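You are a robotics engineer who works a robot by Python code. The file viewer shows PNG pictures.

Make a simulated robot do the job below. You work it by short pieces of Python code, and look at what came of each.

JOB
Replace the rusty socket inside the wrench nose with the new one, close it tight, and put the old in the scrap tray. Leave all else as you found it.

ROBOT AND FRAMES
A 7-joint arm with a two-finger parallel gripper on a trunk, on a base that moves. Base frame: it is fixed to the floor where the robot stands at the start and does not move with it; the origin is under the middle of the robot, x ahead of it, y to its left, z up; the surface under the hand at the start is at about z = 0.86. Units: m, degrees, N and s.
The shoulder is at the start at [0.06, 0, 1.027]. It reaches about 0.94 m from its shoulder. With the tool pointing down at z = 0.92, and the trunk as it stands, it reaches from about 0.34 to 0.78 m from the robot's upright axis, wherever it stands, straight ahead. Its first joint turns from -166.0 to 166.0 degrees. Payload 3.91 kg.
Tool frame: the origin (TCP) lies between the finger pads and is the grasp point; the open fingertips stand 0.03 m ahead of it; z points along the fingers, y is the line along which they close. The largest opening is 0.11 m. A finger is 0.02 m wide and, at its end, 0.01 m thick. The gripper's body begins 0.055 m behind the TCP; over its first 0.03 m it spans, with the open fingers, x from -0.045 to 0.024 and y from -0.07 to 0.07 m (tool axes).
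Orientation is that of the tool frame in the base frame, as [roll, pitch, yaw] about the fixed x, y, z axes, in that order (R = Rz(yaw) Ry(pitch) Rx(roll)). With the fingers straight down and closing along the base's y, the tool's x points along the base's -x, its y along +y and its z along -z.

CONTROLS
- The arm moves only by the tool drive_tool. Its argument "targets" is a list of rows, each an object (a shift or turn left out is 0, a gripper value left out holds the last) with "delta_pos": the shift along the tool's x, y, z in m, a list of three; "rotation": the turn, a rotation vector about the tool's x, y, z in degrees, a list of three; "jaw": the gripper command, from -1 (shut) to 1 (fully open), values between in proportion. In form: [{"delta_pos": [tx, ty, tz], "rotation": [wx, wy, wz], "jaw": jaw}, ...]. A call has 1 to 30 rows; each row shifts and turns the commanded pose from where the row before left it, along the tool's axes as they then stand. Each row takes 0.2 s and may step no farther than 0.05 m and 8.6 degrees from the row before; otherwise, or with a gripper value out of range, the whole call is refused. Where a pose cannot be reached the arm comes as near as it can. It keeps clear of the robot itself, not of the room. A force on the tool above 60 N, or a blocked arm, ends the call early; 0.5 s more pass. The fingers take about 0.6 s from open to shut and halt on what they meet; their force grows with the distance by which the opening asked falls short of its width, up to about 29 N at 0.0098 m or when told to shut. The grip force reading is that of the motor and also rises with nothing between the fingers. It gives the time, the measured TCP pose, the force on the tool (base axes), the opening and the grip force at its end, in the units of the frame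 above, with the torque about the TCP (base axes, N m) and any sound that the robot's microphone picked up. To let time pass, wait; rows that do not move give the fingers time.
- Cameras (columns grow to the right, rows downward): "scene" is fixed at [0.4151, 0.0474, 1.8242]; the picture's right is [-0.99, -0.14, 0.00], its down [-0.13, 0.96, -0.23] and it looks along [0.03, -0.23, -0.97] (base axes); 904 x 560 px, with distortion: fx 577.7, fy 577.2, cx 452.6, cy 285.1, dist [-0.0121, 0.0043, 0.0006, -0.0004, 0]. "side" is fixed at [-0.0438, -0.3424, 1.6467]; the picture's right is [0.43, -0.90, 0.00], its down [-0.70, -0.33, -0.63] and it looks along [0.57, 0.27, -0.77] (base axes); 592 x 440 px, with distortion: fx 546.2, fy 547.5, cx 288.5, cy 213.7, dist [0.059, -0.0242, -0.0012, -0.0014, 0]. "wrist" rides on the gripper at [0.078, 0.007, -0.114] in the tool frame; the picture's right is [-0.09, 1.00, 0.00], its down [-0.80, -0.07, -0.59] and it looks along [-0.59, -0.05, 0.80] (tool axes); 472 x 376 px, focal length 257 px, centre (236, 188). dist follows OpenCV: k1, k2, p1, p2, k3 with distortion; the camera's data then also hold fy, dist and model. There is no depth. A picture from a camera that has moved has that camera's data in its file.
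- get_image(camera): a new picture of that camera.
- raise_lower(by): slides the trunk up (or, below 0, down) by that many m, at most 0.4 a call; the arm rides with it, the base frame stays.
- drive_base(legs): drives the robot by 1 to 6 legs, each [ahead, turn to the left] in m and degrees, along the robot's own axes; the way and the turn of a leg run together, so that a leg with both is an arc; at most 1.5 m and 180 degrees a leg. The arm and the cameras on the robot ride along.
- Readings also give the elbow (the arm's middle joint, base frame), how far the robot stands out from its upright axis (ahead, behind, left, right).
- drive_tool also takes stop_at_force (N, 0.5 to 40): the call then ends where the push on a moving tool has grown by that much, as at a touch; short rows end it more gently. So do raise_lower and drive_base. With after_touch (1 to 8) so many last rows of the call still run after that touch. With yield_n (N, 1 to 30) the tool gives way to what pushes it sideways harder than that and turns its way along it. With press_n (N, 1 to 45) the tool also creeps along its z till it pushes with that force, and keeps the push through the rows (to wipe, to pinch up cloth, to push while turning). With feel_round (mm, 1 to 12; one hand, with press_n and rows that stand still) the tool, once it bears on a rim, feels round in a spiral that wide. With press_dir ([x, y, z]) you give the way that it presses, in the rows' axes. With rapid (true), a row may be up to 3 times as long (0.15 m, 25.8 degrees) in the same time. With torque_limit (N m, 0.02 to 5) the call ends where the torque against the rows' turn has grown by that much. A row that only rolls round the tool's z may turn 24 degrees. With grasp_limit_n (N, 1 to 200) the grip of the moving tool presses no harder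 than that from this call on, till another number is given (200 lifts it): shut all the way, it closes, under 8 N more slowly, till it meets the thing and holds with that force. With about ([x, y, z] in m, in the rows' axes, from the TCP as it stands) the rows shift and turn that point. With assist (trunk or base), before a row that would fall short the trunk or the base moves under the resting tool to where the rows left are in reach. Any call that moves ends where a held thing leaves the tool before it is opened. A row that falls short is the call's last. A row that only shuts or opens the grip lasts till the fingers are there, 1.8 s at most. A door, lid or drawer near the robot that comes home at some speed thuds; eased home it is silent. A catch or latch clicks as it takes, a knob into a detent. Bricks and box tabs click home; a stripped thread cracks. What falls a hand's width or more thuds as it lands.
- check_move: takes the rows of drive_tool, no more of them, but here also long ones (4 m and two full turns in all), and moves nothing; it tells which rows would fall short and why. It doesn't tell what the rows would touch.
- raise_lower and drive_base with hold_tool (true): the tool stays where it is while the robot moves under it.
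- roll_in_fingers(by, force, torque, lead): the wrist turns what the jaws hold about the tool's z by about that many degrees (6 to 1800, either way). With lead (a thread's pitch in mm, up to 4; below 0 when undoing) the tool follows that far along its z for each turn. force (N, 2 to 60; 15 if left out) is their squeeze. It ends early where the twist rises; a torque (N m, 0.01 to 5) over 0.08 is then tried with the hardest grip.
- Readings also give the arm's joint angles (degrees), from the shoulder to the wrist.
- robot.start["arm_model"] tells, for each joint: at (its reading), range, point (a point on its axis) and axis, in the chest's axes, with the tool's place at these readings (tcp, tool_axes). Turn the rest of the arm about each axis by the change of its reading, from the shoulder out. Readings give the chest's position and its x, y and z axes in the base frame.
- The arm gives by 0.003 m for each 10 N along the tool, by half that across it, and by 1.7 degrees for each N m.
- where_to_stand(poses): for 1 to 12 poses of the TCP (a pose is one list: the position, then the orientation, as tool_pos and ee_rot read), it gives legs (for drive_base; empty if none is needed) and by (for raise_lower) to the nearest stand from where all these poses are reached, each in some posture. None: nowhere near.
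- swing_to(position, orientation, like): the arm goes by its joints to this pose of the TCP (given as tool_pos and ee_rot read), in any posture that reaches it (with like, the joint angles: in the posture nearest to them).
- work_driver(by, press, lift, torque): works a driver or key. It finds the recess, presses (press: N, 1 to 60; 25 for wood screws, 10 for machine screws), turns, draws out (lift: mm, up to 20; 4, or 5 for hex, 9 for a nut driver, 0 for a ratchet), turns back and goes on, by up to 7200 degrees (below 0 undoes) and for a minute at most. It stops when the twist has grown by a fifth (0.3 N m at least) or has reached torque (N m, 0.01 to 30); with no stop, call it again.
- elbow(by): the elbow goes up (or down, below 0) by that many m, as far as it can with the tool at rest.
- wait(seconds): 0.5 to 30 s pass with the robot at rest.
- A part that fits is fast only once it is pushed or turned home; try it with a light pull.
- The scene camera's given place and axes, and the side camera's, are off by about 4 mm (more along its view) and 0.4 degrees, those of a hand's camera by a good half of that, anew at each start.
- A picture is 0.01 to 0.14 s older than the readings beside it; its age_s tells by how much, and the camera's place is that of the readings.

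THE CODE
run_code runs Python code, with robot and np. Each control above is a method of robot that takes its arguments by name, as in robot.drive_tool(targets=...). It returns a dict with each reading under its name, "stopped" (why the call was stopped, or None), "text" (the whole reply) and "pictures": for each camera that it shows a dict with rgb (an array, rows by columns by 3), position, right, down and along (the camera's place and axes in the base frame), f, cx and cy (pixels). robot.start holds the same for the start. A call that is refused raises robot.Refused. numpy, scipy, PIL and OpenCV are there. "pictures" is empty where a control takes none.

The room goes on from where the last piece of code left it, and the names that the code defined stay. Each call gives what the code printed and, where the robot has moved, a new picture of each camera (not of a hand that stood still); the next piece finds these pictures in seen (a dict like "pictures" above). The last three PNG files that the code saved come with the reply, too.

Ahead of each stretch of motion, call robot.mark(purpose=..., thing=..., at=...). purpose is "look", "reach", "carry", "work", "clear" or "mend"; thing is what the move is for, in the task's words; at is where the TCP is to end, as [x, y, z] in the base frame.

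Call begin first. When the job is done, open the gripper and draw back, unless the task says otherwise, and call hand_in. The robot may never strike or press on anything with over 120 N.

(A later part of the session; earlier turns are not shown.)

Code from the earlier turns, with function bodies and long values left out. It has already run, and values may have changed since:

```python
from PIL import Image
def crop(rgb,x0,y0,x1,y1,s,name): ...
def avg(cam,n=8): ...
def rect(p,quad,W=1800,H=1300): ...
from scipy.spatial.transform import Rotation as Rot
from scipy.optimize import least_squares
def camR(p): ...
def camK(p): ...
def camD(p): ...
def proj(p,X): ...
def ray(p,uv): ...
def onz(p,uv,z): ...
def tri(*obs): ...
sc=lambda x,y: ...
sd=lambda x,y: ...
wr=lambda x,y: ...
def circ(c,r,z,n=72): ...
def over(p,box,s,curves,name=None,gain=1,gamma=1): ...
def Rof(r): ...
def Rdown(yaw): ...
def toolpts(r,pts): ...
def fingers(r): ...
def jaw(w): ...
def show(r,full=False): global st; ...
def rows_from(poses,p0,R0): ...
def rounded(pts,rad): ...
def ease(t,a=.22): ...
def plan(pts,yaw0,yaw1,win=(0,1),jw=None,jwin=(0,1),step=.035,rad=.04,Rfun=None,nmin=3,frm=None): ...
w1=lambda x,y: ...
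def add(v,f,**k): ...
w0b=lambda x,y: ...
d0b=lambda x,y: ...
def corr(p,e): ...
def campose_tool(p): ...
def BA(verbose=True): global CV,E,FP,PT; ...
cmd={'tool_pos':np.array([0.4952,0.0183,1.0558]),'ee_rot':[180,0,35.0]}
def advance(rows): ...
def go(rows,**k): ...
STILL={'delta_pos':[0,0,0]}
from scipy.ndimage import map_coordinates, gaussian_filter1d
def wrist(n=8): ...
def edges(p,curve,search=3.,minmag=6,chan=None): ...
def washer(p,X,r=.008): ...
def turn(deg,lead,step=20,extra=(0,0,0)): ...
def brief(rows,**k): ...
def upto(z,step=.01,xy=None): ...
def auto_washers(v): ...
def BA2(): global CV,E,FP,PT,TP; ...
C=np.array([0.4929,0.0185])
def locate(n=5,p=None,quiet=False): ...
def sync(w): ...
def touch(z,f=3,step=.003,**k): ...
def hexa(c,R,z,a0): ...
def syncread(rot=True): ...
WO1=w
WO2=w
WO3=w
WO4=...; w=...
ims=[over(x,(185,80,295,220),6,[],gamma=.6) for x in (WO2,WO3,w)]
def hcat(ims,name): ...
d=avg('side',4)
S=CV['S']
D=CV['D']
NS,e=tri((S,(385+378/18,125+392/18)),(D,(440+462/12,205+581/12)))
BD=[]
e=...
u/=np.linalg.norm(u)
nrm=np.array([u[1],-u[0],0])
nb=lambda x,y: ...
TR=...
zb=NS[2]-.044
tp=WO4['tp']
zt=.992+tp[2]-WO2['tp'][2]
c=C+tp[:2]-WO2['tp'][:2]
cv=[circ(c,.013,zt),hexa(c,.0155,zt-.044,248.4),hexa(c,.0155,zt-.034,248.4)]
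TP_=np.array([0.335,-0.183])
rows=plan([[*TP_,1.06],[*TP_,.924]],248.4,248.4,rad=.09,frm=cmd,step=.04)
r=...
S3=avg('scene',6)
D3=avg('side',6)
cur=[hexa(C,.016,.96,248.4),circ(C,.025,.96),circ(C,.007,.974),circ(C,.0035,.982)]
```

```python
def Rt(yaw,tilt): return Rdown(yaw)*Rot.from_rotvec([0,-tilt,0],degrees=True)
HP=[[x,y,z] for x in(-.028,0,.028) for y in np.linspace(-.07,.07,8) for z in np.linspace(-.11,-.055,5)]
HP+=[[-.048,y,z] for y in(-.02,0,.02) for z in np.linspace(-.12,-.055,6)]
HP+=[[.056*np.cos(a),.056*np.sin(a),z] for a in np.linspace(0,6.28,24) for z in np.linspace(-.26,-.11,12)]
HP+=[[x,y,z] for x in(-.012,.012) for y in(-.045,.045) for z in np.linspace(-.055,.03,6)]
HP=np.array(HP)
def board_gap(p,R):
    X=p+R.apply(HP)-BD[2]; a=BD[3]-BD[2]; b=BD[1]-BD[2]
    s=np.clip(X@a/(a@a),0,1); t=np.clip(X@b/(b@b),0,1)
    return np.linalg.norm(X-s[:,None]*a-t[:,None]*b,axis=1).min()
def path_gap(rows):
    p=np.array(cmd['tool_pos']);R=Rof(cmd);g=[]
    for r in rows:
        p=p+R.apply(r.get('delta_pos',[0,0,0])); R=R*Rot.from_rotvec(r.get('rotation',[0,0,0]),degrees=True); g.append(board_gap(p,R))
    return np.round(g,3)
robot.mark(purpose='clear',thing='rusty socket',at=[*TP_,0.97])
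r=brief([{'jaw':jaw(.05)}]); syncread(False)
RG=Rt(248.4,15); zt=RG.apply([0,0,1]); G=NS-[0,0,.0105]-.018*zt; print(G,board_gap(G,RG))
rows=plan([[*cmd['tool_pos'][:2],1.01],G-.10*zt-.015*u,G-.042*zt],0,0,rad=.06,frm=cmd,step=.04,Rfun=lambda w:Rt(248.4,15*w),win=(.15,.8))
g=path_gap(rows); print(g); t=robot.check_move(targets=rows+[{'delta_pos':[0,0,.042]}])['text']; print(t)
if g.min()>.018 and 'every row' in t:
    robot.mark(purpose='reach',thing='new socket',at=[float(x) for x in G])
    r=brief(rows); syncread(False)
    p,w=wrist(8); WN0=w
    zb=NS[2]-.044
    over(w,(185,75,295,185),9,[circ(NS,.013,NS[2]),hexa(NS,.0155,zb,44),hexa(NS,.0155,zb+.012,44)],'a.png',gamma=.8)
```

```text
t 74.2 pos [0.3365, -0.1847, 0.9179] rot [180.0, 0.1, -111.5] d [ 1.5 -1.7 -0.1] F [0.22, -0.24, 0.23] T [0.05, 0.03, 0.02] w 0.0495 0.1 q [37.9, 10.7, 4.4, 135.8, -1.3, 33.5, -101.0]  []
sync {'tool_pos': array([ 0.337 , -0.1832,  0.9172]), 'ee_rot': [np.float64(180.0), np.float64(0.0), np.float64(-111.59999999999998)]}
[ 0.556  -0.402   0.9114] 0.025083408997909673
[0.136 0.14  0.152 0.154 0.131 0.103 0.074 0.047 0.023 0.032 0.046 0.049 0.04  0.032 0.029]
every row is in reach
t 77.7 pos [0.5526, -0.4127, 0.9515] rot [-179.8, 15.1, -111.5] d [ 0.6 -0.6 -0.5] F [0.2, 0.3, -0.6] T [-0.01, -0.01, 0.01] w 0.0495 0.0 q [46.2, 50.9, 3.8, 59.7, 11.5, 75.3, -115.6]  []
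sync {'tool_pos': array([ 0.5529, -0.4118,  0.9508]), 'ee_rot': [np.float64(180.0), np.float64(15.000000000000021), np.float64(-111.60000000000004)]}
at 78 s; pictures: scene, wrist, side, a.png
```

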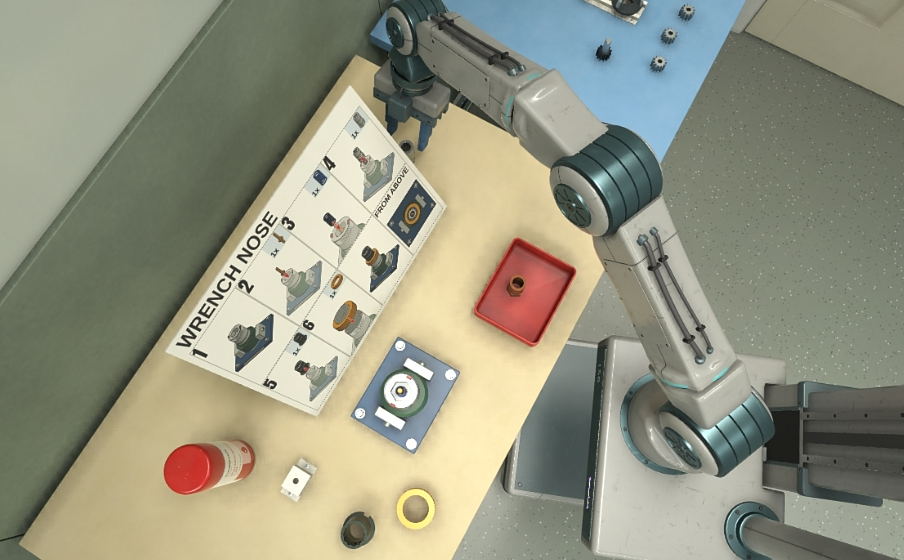

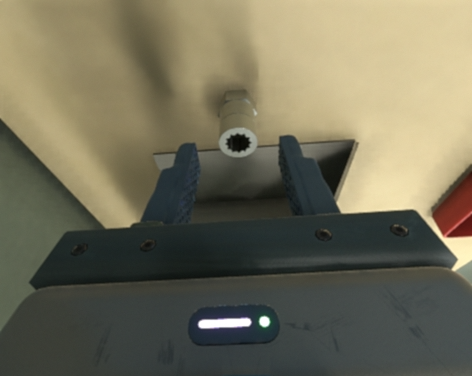

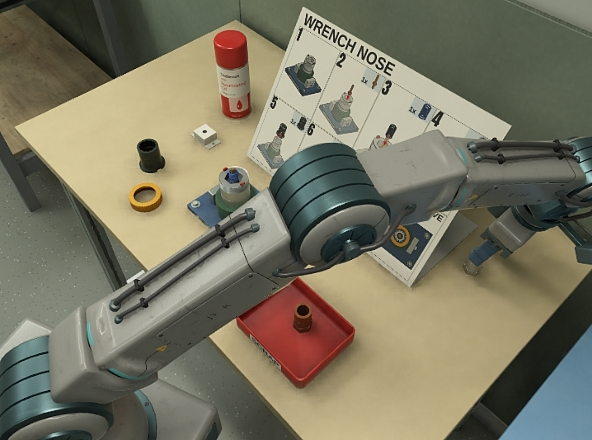

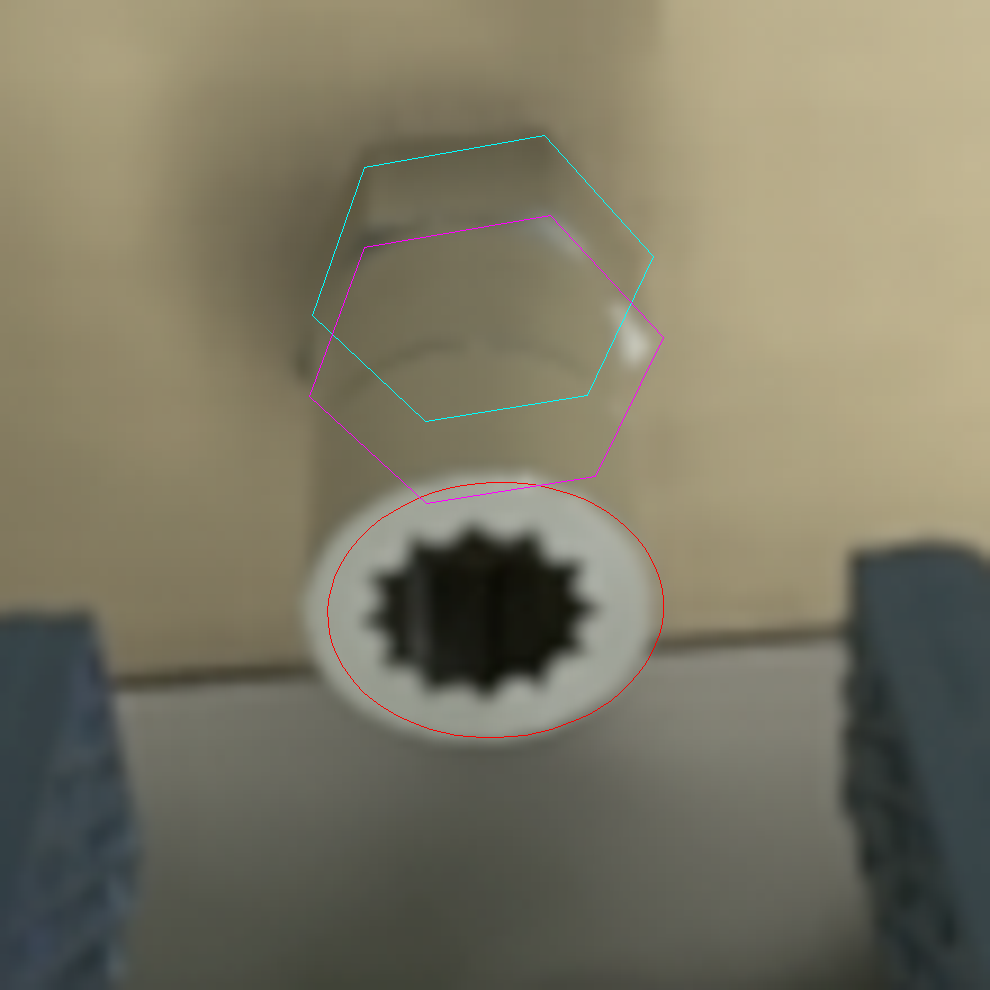

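```python
def fitcirc(p,c,r,z,search=3,freer=True,sel=None,minmag=5):
    c=np.array(c[:2],float)
    for it in range(3):
        i,q,n=edges(p,circ(c,r,z),search if it==0 else 1.5,minmag)
        if sel is not None: m=sel(i*5.); i,q,n=i[m],q[m],n[m]
        s=least_squares(lambda x:np.r_[np.sum((proj(p,circ(x[:2],x[2],z))[i]-q)*n,1),0 if freer else (x[2]-r)*1e6],[*c,r],x_scale=.001,loss='soft_l1',f_scale=.2)
        c=s.x[:2]; r=s.x[2] if freer else r
    return c,r,np.median(np.abs(s.fun)),len(i)
def star(p,c,z,rs,k=12):
    a=np.linspace(0,2*np.pi,361)[:-1]; tot=0
    for r in rs:
        uv=proj(p,circ(c,r,z,360)[:-1])-.5
        v=map_coordinates(p['rgbf'].mean(2),[uv[:,1],uv[:,0]],order=3); tot+=np.mean(-v*np.exp(1j*k*a))
    return np.degrees(np.angle(tot))/k%(360/k),abs(tot)/len(rs)
f=fitcirc(WN0,NS,.0133,NS[2]); print(f,star(WN0,f[0],NS[2],np.linspace(.0075,.0092,5)))
for W_ in (WO1,WO2):
    fo=fitcirc(W_,C,.013,.992); print('old',fo,star(W_,fo[0],.992,np.linspace(.0085,.0095,5)),248.4%30)
NS2=np.r_[f[0],NS[2]]; G=NS2-[0,0,.0105]-.018*zt
cmd['tool_pos']=campose_tool(p)[0]; print(cmd['tool_pos'],G)
r=brief(plan([G-.025*zt,G],0,0,rad=.01,frm=cmd,step=.012,Rfun=lambda w:RG))
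p,w=wrist(8); WN1=w; tp,tR=campose_tool(p)
f=fitcirc(w,NS2,.0133,NS[2]); print(tp,f,star(w,f[0],NS[2],np.linspace(.0075,.0092,5)))
print('mid contact in tool',tR.inv().apply(np.r_[f[0],NS[2]-.0105]-tp))
over(w,(185,95,295,205),9,[circ(f[0],f[1],NS[2]),hexa(f[0],.0155,zb,40),hexa(f[0],.0155,zb+.012,40)],'a.png',gamma=.8)
```

```text
(array([ 0.5588, -0.3984]), np.float64(0.013426815685904137), np.float64(0.10341788560924878), 73) (np.float64(7.527832271819026), np.float64(12.090828977083063))
old (array([0.4928, 0.0183]), np.float64(0.013275643360761992), np.float64(0.09278940517554732), 71) (np.float64(9.373988688983797), np.float64(1.6529768060174728)) 8.400000000000006
old (array([0.4934, 0.0182]), np.float64(0.013234033470155539), np.float64(0.10631913872707785), 72) (np.float64(9.365244422610482), np.float64(1.5422559125512965)) 8.400000000000006
[ 0.5532 -0.4118  0.9502] [ 0.5571 -0.4027  0.9114]
t 78.9 pos [0.5577, -0.403, 0.9119] rot [-179.8, 15.1, -111.6] d [ 0.6 -0.3  0.5] F [-0.8, 0.1, -0.2] T [-0.06, 0.01, 0.0] w 0.0495 0.1 q [45.6, 52.6, 4.1, 63.1, 11.5, 70.1, -115.8]  []
[ 0.5577 -0.4013  0.9112] (array([ 0.5587, -0.3968]), np.float64(0.01342694635874214), np.float64(0.11198877008671582), 73) (np.float64(7.345916543359763), np.float64(11.058771056414612))
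mid contact in tool [0.0001 0.0007 0.0177]
at 79 s; pictures: scene, wrist, side, a.png
```

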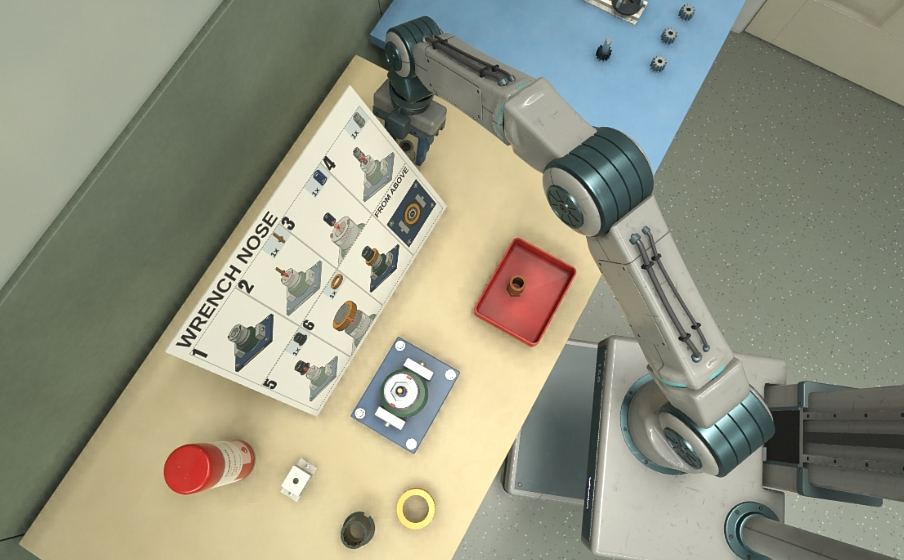

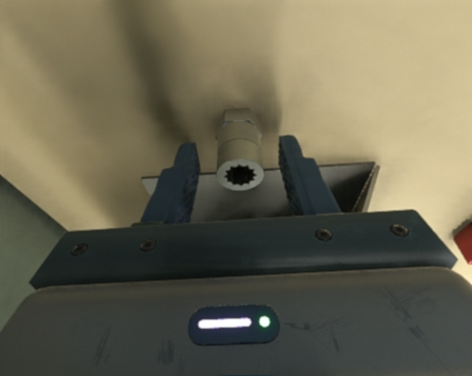

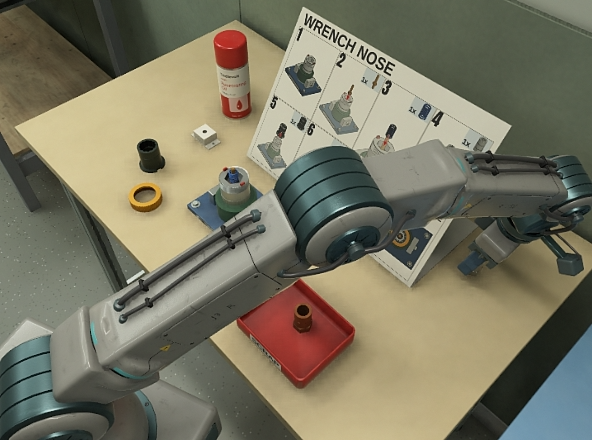

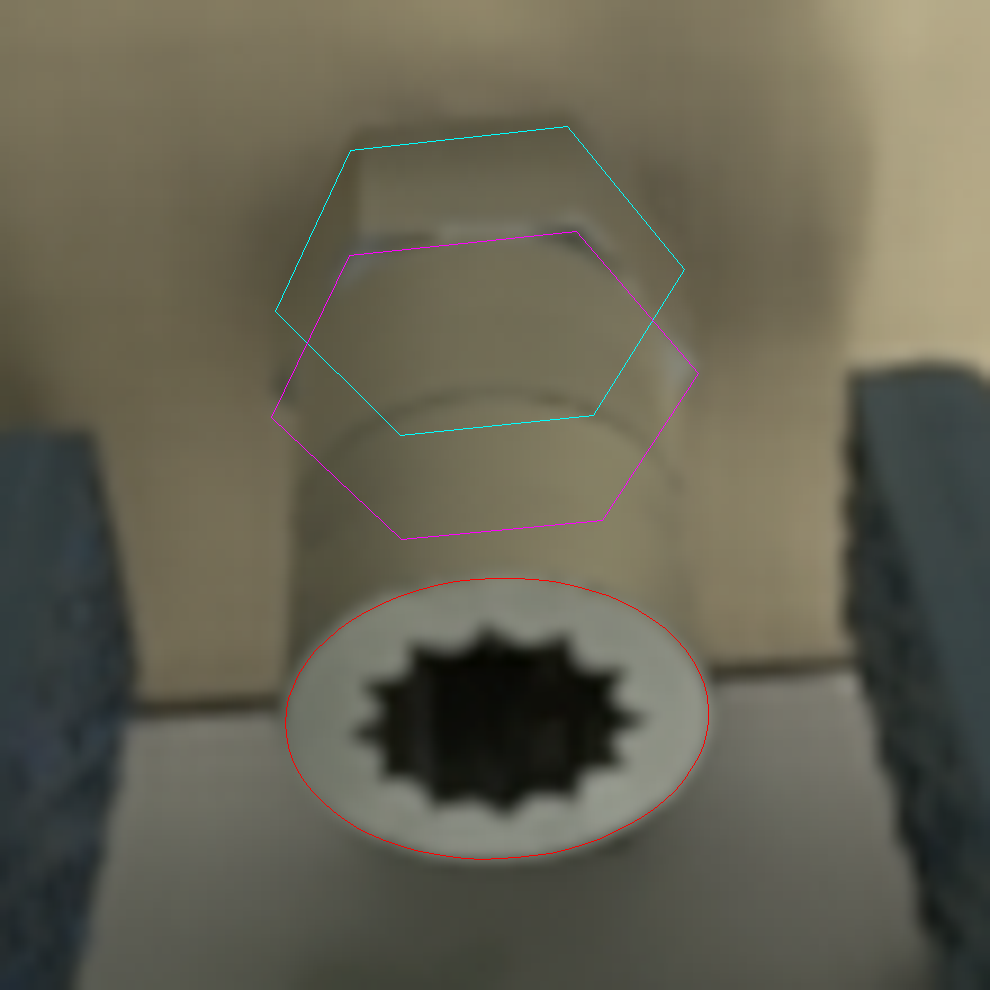

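```python
r=brief([{'delta_pos':[0,.0005,0],'jaw':jaw(.036)},{'jaw':-1}]+[STILL]*2)
p,w=wrist(8); WN2=w; tp,tR=campose_tool(p); w['tp']=tp; w['tR']=tR
f=fitcirc(w,f[0],.0133,NS[2]); sa=star(w,f[0],NS[2],np.linspace(.0075,.0092,5)); print(tp,f,sa)
print('mid contact in tool',tR.inv().apply(np.r_[f[0],NS[2]-.0105]-tp))
hcat([over(WN1,(200,95,280,205),9,[],gamma=.8),over(w,(200,95,280,205),9,[],gamma=.8),over(w,(200,95,280,205),9,[circ(f[0],f[1],NS[2]),hexa(f[0],.0155,zb-.001,30+sa[0]),hexa(f[0],.0155,zb+.011,30+sa[0])],gamma=.8)],'h1.png')
```

```text
t 80.4 pos [0.5561, -0.4038, 0.912] rot [-179.8, 15.1, -111.6] d [-0.5 -1.3  0.6] F [-0.02, -0.17, -0.09] T [0.02, 0.04, -0.02] w 0.0267 29.2 q [45.7, 52.6, 4.2, 63.2, 11.5, 70.0, -115.9]  []
[ 0.5567 -0.4019  0.9108] (array([ 0.5585, -0.3974]), np.float64(0.013576089269244944), np.float64(0.10566214902133772), 68) (np.float64(7.930282990657047), np.float64(9.54482049131292))
mid contact in tool [-0.0004  0.      0.0175]
at 80 s; pictures: scene, wrist, side
```

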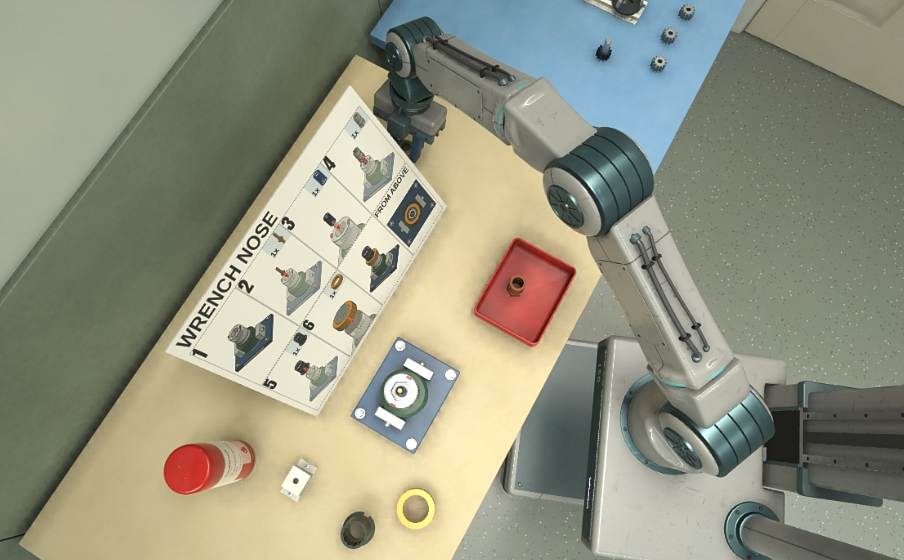

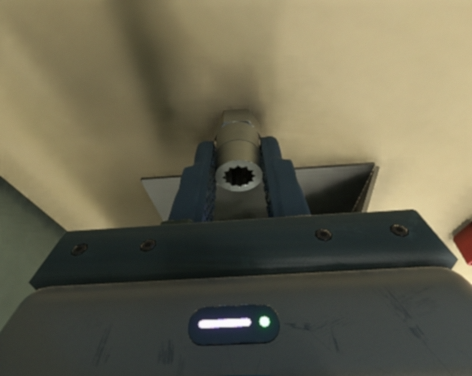

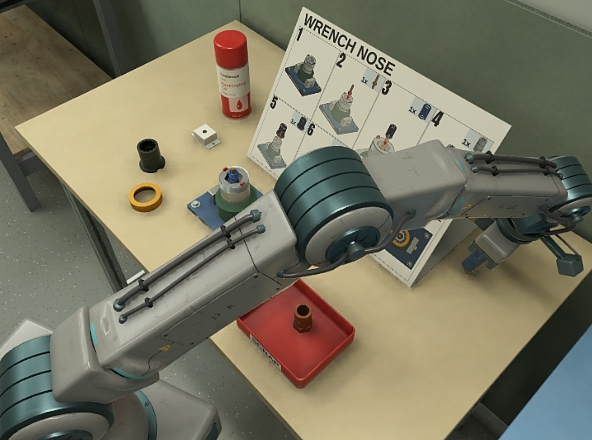

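```python
SK_top=tR.inv().apply(np.r_[f[0],NS[2]]-tp); SK_R=tR.inv()*Rot.from_euler('z',37.7,degrees=True)
HP0=HP.copy(); HP=np.r_[HP0,[[x,y,.055] for x in(-.03,.03) for y in(-.016,.016)]]
syncread(False)
RI=Rt(248.4+30.7,15); GI=np.r_[C,1.038]-RI.apply(SK_top); print(GI)
p0=cmd['tool_pos']
rows=plan([p0-.085*zt-.012*u,[0.45,-0.385,1.06],GI+[0,0,.035],GI],0,0,rad=.07,frm=cmd,step=.04,Rfun=lambda w:Rt(248.4+30.7*w,15),win=(.3,.9))
g=path_gap(rows); print(len(rows),g); t=robot.check_move(targets=rows)['text']; print(t)
if g.min()>.02 and 'every row' in t:
    robot.mark(purpose='carry',thing='new socket',at=[float(GI[0]),float(GI[1]),0.999])
    r=brief(rows); w=locate(8); WI0=w
    def sock(w):
        top=w['tp']+w['tR'].apply(SK_top); R=w['tR']*SK_R
        print('socket top',top,'bottom-C mm',np.round(((top+R.apply([0,0,-.045]))[:2]-C)*1e3,2),'rot',np.round(R.as_euler('xyz',degrees=True),2))
        return [top+R.apply(x) for x in (circ([0,0],.0134,0),hexa([0,0],.0155,-.045,0),hexa([0,0],.0155,-.033,0))]
    cur=[hexa(C,.016,.96,248.4),circ(C,.025,.96),circ(C,.007,.974),circ(C,.0035,.982)]
    sk=sock(w); d=corr(avg('side',4),E['side'])
    over(w,(195,55,285,200),8,sk+cur,'a.png',gamma=.8); over(w,(195,55,285,200),8,[],'b.png',gamma=.8); over(d,(205,120,265,205),13,sk+cur,'c.png',gamma=.8)
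```

```text
sync {'tool_pos': array([ 0.5564, -0.4023,  0.9114]), 'ee_rot': [np.float64(180.0), np.float64(15.000000000000021), np.float64(-111.60000000000004)]}
[0.4936 0.0137 1.0443]
20 [0.026 0.028 0.034 0.044 0.038 0.035 0.046 0.053 0.061 0.071 0.081 0.091 0.102 0.112 0.123 0.133 0.139 0.137 0.13  0.128]
every row is in reach
t 84.9 pos [0.4915, 0.0126, 1.0452] rot [-179.9, 15.0, -80.9] d [-2.1 -1.1  0.9] F [-1.3, 0.1, -1.8] T [-0.03, 0.02, 0.01] w 0.0267 28.7 q [24.7, 13.5, 22.6, 108.1, 10.7, 62.8, -106.7]  []
seen TCP [0.4908 0.0147 1.0446] [-179.98   14.93  -81.02] minus cmd mm [-2.86  1.03  0.25] ['B2', 'B4'] res 1.2
socket top [0.4901 0.0195 1.0382] bottom-C mm [-2.93  0.91] rot [ 0.04  0.17 68.41]
at 85 s; pictures: scene, wrist, side, a.png, b.png, c.png
```

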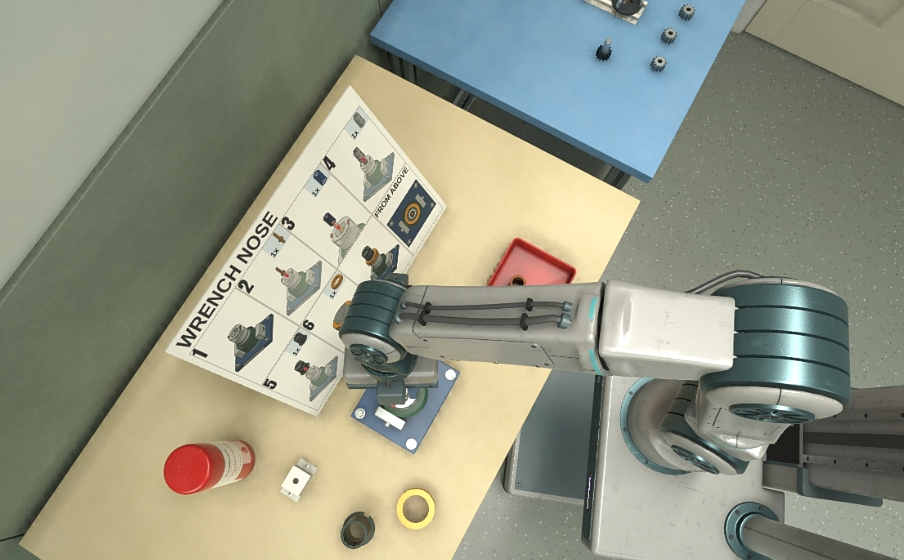

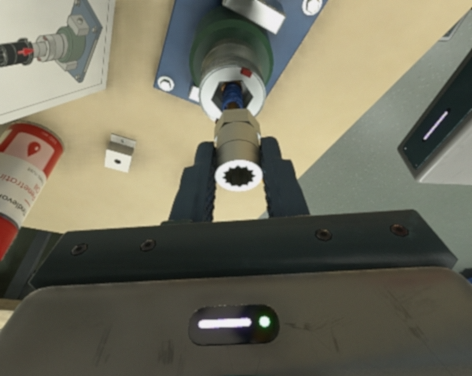

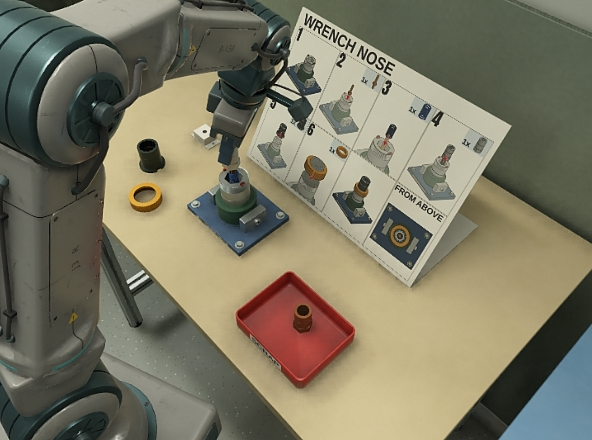

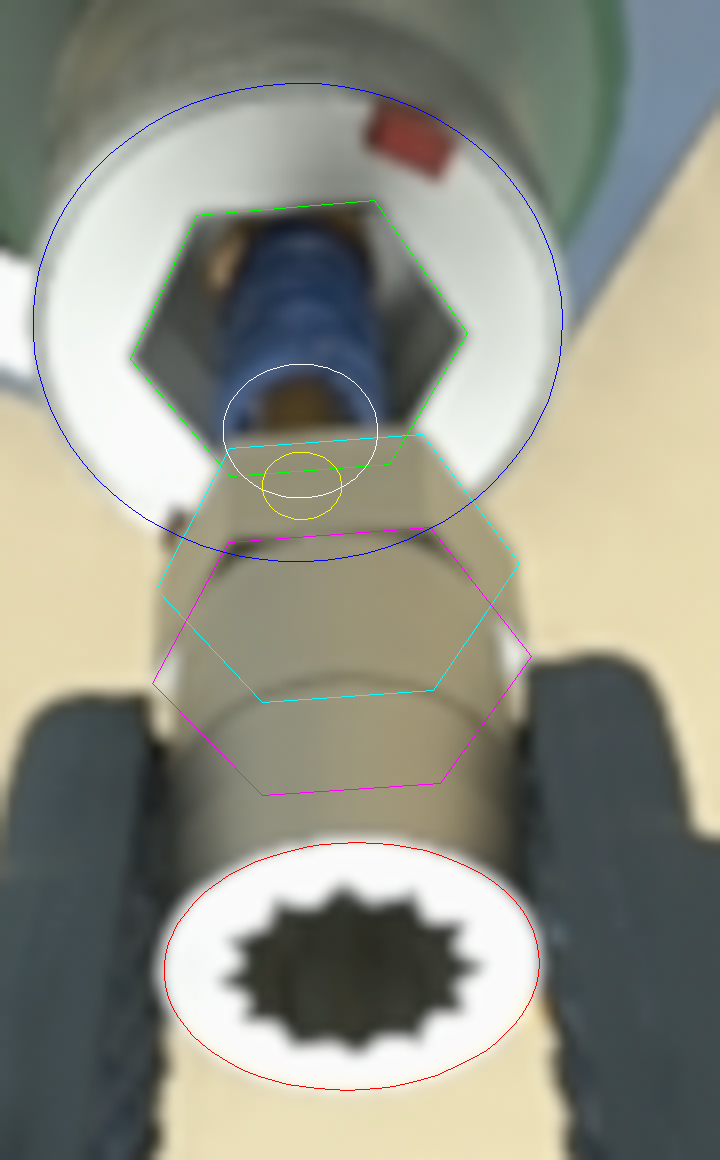

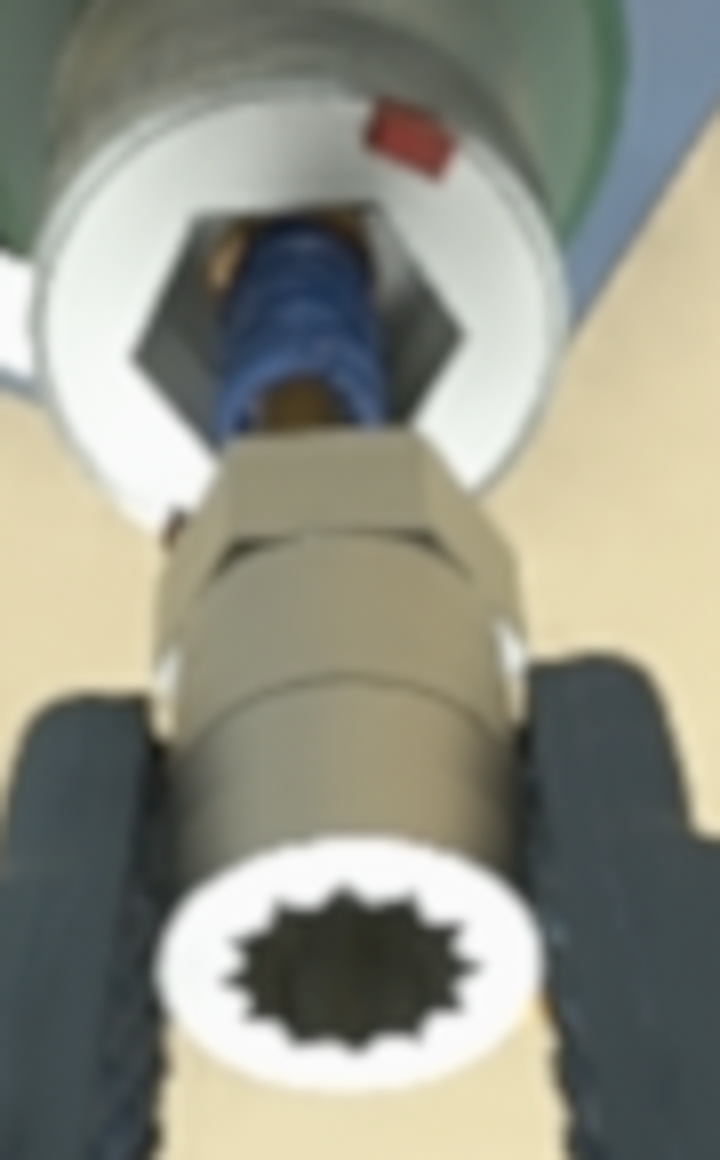

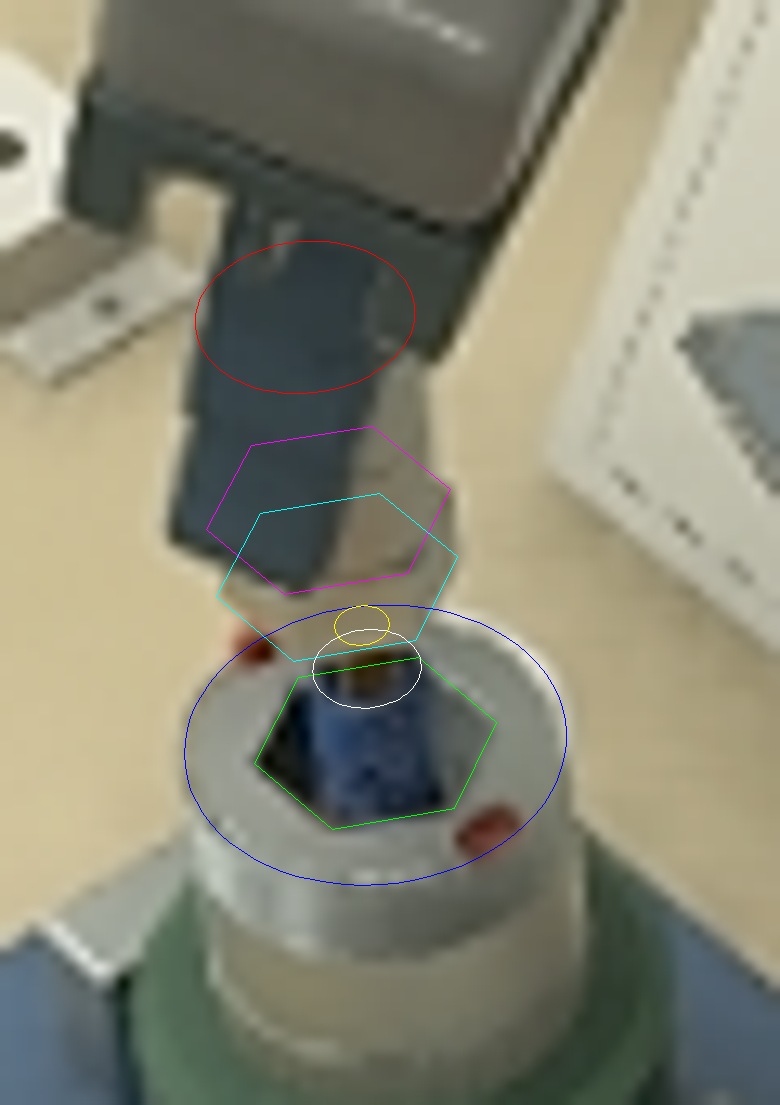

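```python
SL=.046
def sock(w):
    top=w['tp']+w['tR'].apply(SK_top); R=w['tR']*SK_R; bot=top+R.apply([0,0,-SL]); w['bot']=bot
    print('socket top',top,'bottom z',round(bot[2],4),'bottom-C mm',np.round((bot[:2]-C)*1e3,2),'rot',np.round(R.as_euler('xyz',degrees=True),2))
    return [top+R.apply(x) for x in (circ([0,0],.0134,0),hexa([0,0],.0155,-SL,0),hexa([0,0],.0155,-.033,0))]
def shift(ds):
    R=Rof(cmd); return [{'delta_pos':[float(x) for x in R.inv().apply(d)]} for d in ds]
sock(w); cmd['tool_pos']=w['tp'].copy(); e=C-w['bot'][:2]; dz=.978-w['bot'][2]
r=brief(shift([[*e*.45,dz*.2],[*e*.45,dz*.25],[0,0,dz*.3],[0,0,dz*.25]]),stop_at_force=3)
w=locate(6); sk=sock(w); WI1=w
if not r['stopped'] and np.linalg.norm(C-w['bot'][:2])<.0012:
    cmd['tool_pos']=w['tp'].copy(); e=C-w['bot'][:2]; dz=.9635-w['bot'][2]
    r=brief(shift([[*e*.8,dz*.15],[0,0,dz*.3],[0,0,dz*.3],[0,0,dz*.25]]),stop_at_force=3)
    w=locate(8); sk=sock(w); WI2=w
d=corr(avg('side',4),E['side'])
over(w,(195,65,285,200),8,sk+cur[:2],'a.png',gamma=.8); over(w,(195,65,285,200),8,[],'b.png',gamma=.8); over(d,(205,130,265,205),13,sk+cur[:2],'c.png',gamma=.8)
```

```text
socket top [0.4901 0.0195 1.0382] bottom z 0.9922 bottom-C mm [-2.93  0.91] rot [ 0.04  0.17 68.41]
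t 86.0 pos [0.4923, 0.0127, 1.0299] rot [-179.9, 15.0, -80.9] d [-1.1 -1.2 -0.4] F [0.0, -0.7, -0.3] T [0.02, 0.01, -0.02] w 0.0267 29.0 q [24.5, 14.8, 22.5, 109.0, 10.4, 60.7, -106.9]  []
seen TCP [0.4921 0.0139 1.03  ] [-179.96   14.99  -81.03] minus cmd mm [-1.31 -0.03 -0.33] ['B2', 'B4'] res 0.9
socket top [0.4914 0.0187 1.0237] bottom z 0.9777 bottom-C mm [-1.58  0.11] rot [ 0.05  0.11 68.39]
at 86 s; pictures: scene, wrist, side, a.png, b.png, c.png
```

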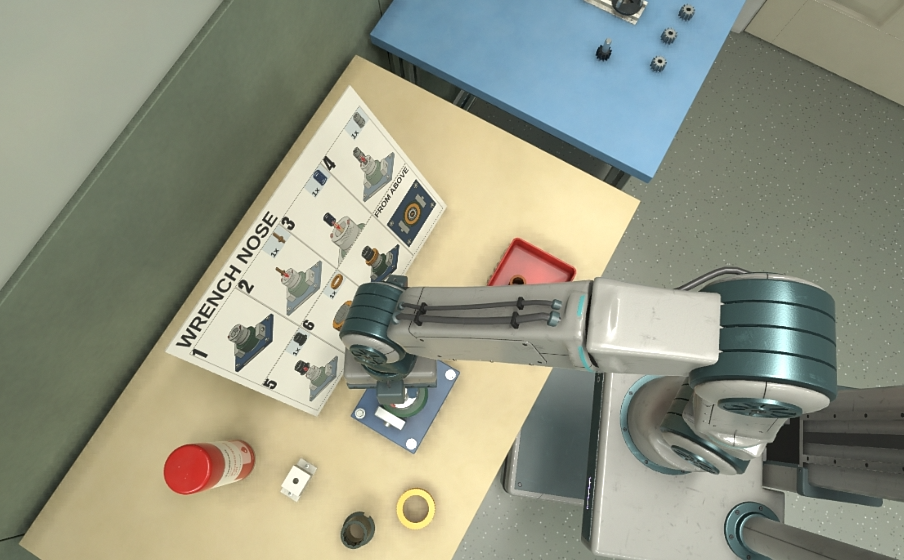

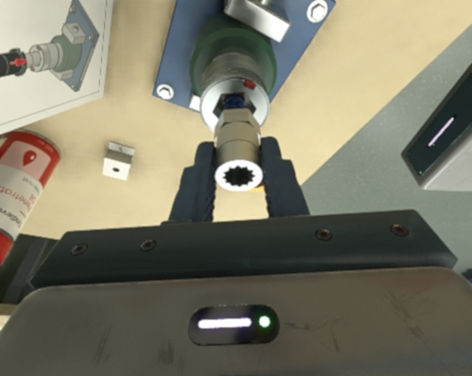

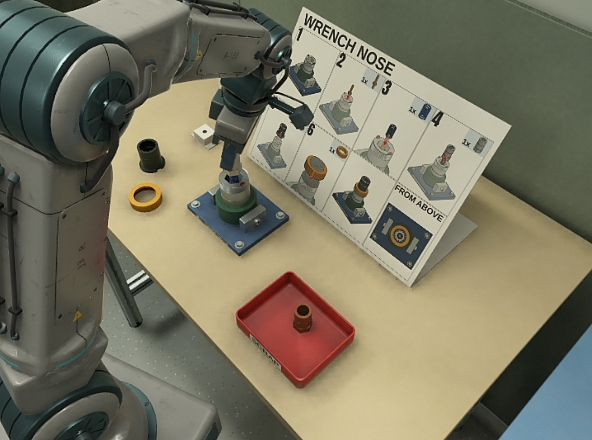

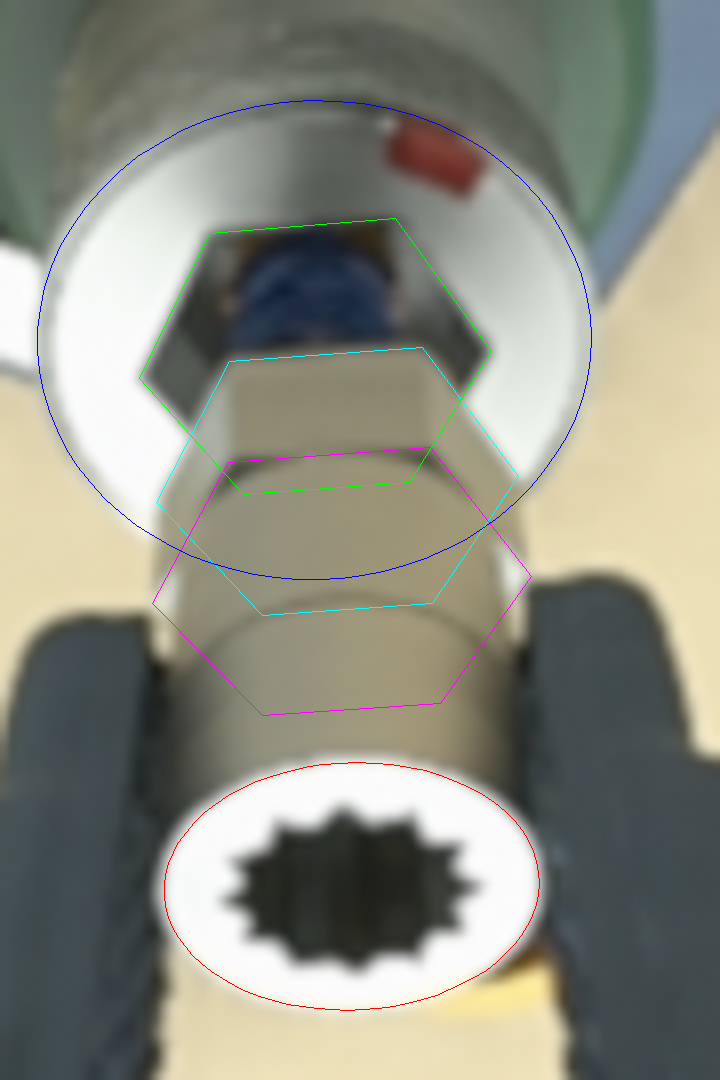

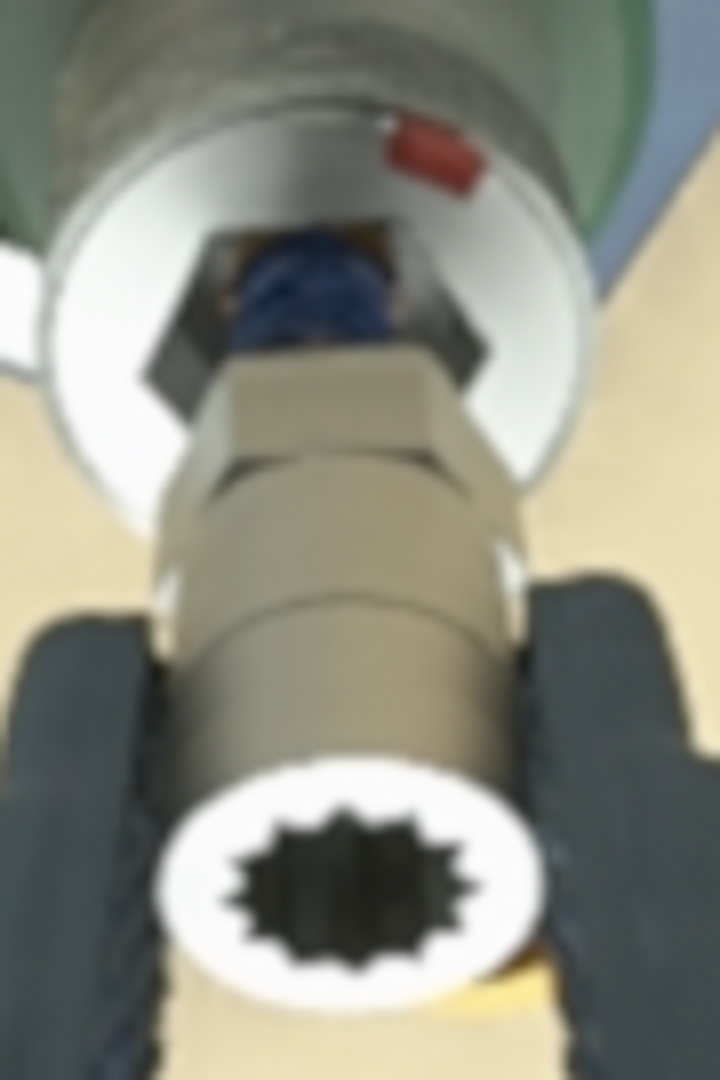

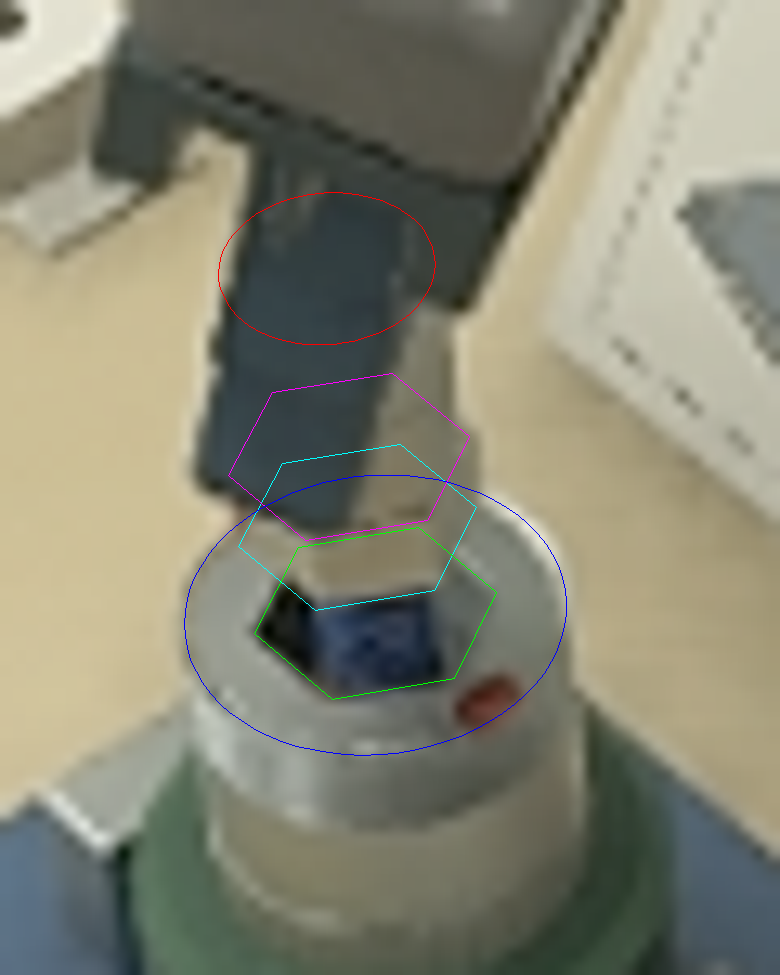

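```python
cmd['tool_pos']=w['tp'].copy(); e=C-w['bot'][:2]+[0,.0003]; dz=.964-w['bot'][2]
r=brief(shift([[*e,dz*.06],[0,0,dz*.14],[0,0,dz*.27],[0,0,dz*.28],[0,0,dz*.25]]),stop_at_force=3)
w=locate(8); sk=sock(w); WI2=w
def hexpts(c,R,z,a0,sides,n=12):
    H=hexa(c,R,z,a0); return [H[k]+(H[k+1]-H[k])*np.linspace(.15,.85,n)[:,None] for k in sides]
def fithex(p,c,R,z,a0,sides,search=2.,fixR=False):
    x=np.array([*c,R,a0*1e-3])
    for it in range(2):
        ed=[edges(p,h,search if it==0 else 1.2,3) for h in hexpts(x[:2],x[2],z,x[3]*1e3,sides)]
        s=least_squares(lambda x:np.concatenate([np.sum((proj(p,h)[i]-q)*n,1) for h,(i,q,n) in zip(hexpts(x[:2],x[2],z,x[3]*1e3,sides),ed)]+[[(x[2]-R)*(1e6 if fixR else 1e2)]]),x,x_scale=.001,loss='soft_l1',f_scale=.15); x=s.x
    return np.round((x[:2]-C)*1e3,2),round(x[2]*1e3,2),round(x[3]*1e3,2),round(np.median(np.abs(s.fun)),2),[len(e[0]) for e in ed]
for z in (.959,.960,.961):
    print(z,'bore WI0',fithex(WI0,C,.016,z,248.4,[0,1,2,4,5]),'WO4',fithex(WO4,C,.016,z,248.4,[0,1,4,5]))
print('bore now',fithex(w,C,.016,.96,248.4,[0,1,5],fixR=True),'socket',fithex(WI0,WI0['bot'][:2],.0155,WI0['bot'][2],248.4,[0,1,5]))
d=corr(avg('side',4),E['side'])
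over(w,(195,75,285,200),8,sk+cur[:2],'a.png',gamma=.8); over(w,(195,75,285,200),8,[],'b.png',gamma=.8); over(d,(205,130,265,205),13,[],'c.png',gamma=.8)
```

```text
t 87.4 pos [0.4946, 0.0119, 1.0164] rot [-180.0, 15.0, -80.9] d [ 0.9 -2.1  0.1] F [-0.2, -0.8, -0.8] T [-0.05, -0.01, -0.01] w 0.0267 29.4 q [24.3, 16.2, 22.4, 109.7, 10.1, 58.6, -107.1]  []
seen TCP [0.4948 0.013  1.0159] [180.    14.96 -81.03] minus cmd mm [ 1.1  -1.01 -0.45] ['B2', 'B4'] res 0.6
socket top [0.4941 0.0179 1.0095] bottom z 0.9635 bottom-C mm [ 1.06 -0.74] rot [ 0.08  0.16 68.41]
0.959 bore WI0 (array([0.04, 0.67]), np.float64(16.13), np.float64(248.08), np.float64(0.03), [12, 12, 12, 10, 12]) WO4 (array([0.05, 0.22]), np.float64(16.13), np.float64(248.53), np.float64(0.12), [12, 12, 12, 12])
0.96 bore WI0 (array([0.1 , 0.06]), np.float64(16.04), np.float64(247.99), np.float64(0.04), [12, 12, 12, 10, 12]) WO4 (array([-0.13, -0.13]), np.float64(16.05), np.float64(248.58), np.float64(0.12), [12, 12, 12, 12])
0.961 bore WI0 (array([ 0.15, -0.58]), np.float64(15.95), np.float64(248.0), np.float64(0.03), [12, 12, 12, 10, 12]) WO4 (array([-0.29, -0.48]), np.float64(15.96), np.float64(248.59), np.float64(0.11), [12, 12, 12, 12])
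bore now (array([ 0.25, -0.27]), np.float64(16.0), np.float64(248.83), np.float64(0.12), [12, 12, 12]) socket (array([-2.79,  0.28]), np.float64(15.07), np.float64(248.23), np.float64(0.11), [12, 9, 12])
at 87 s; pictures: scene, wrist, side, a.png, b.png, c.png
```

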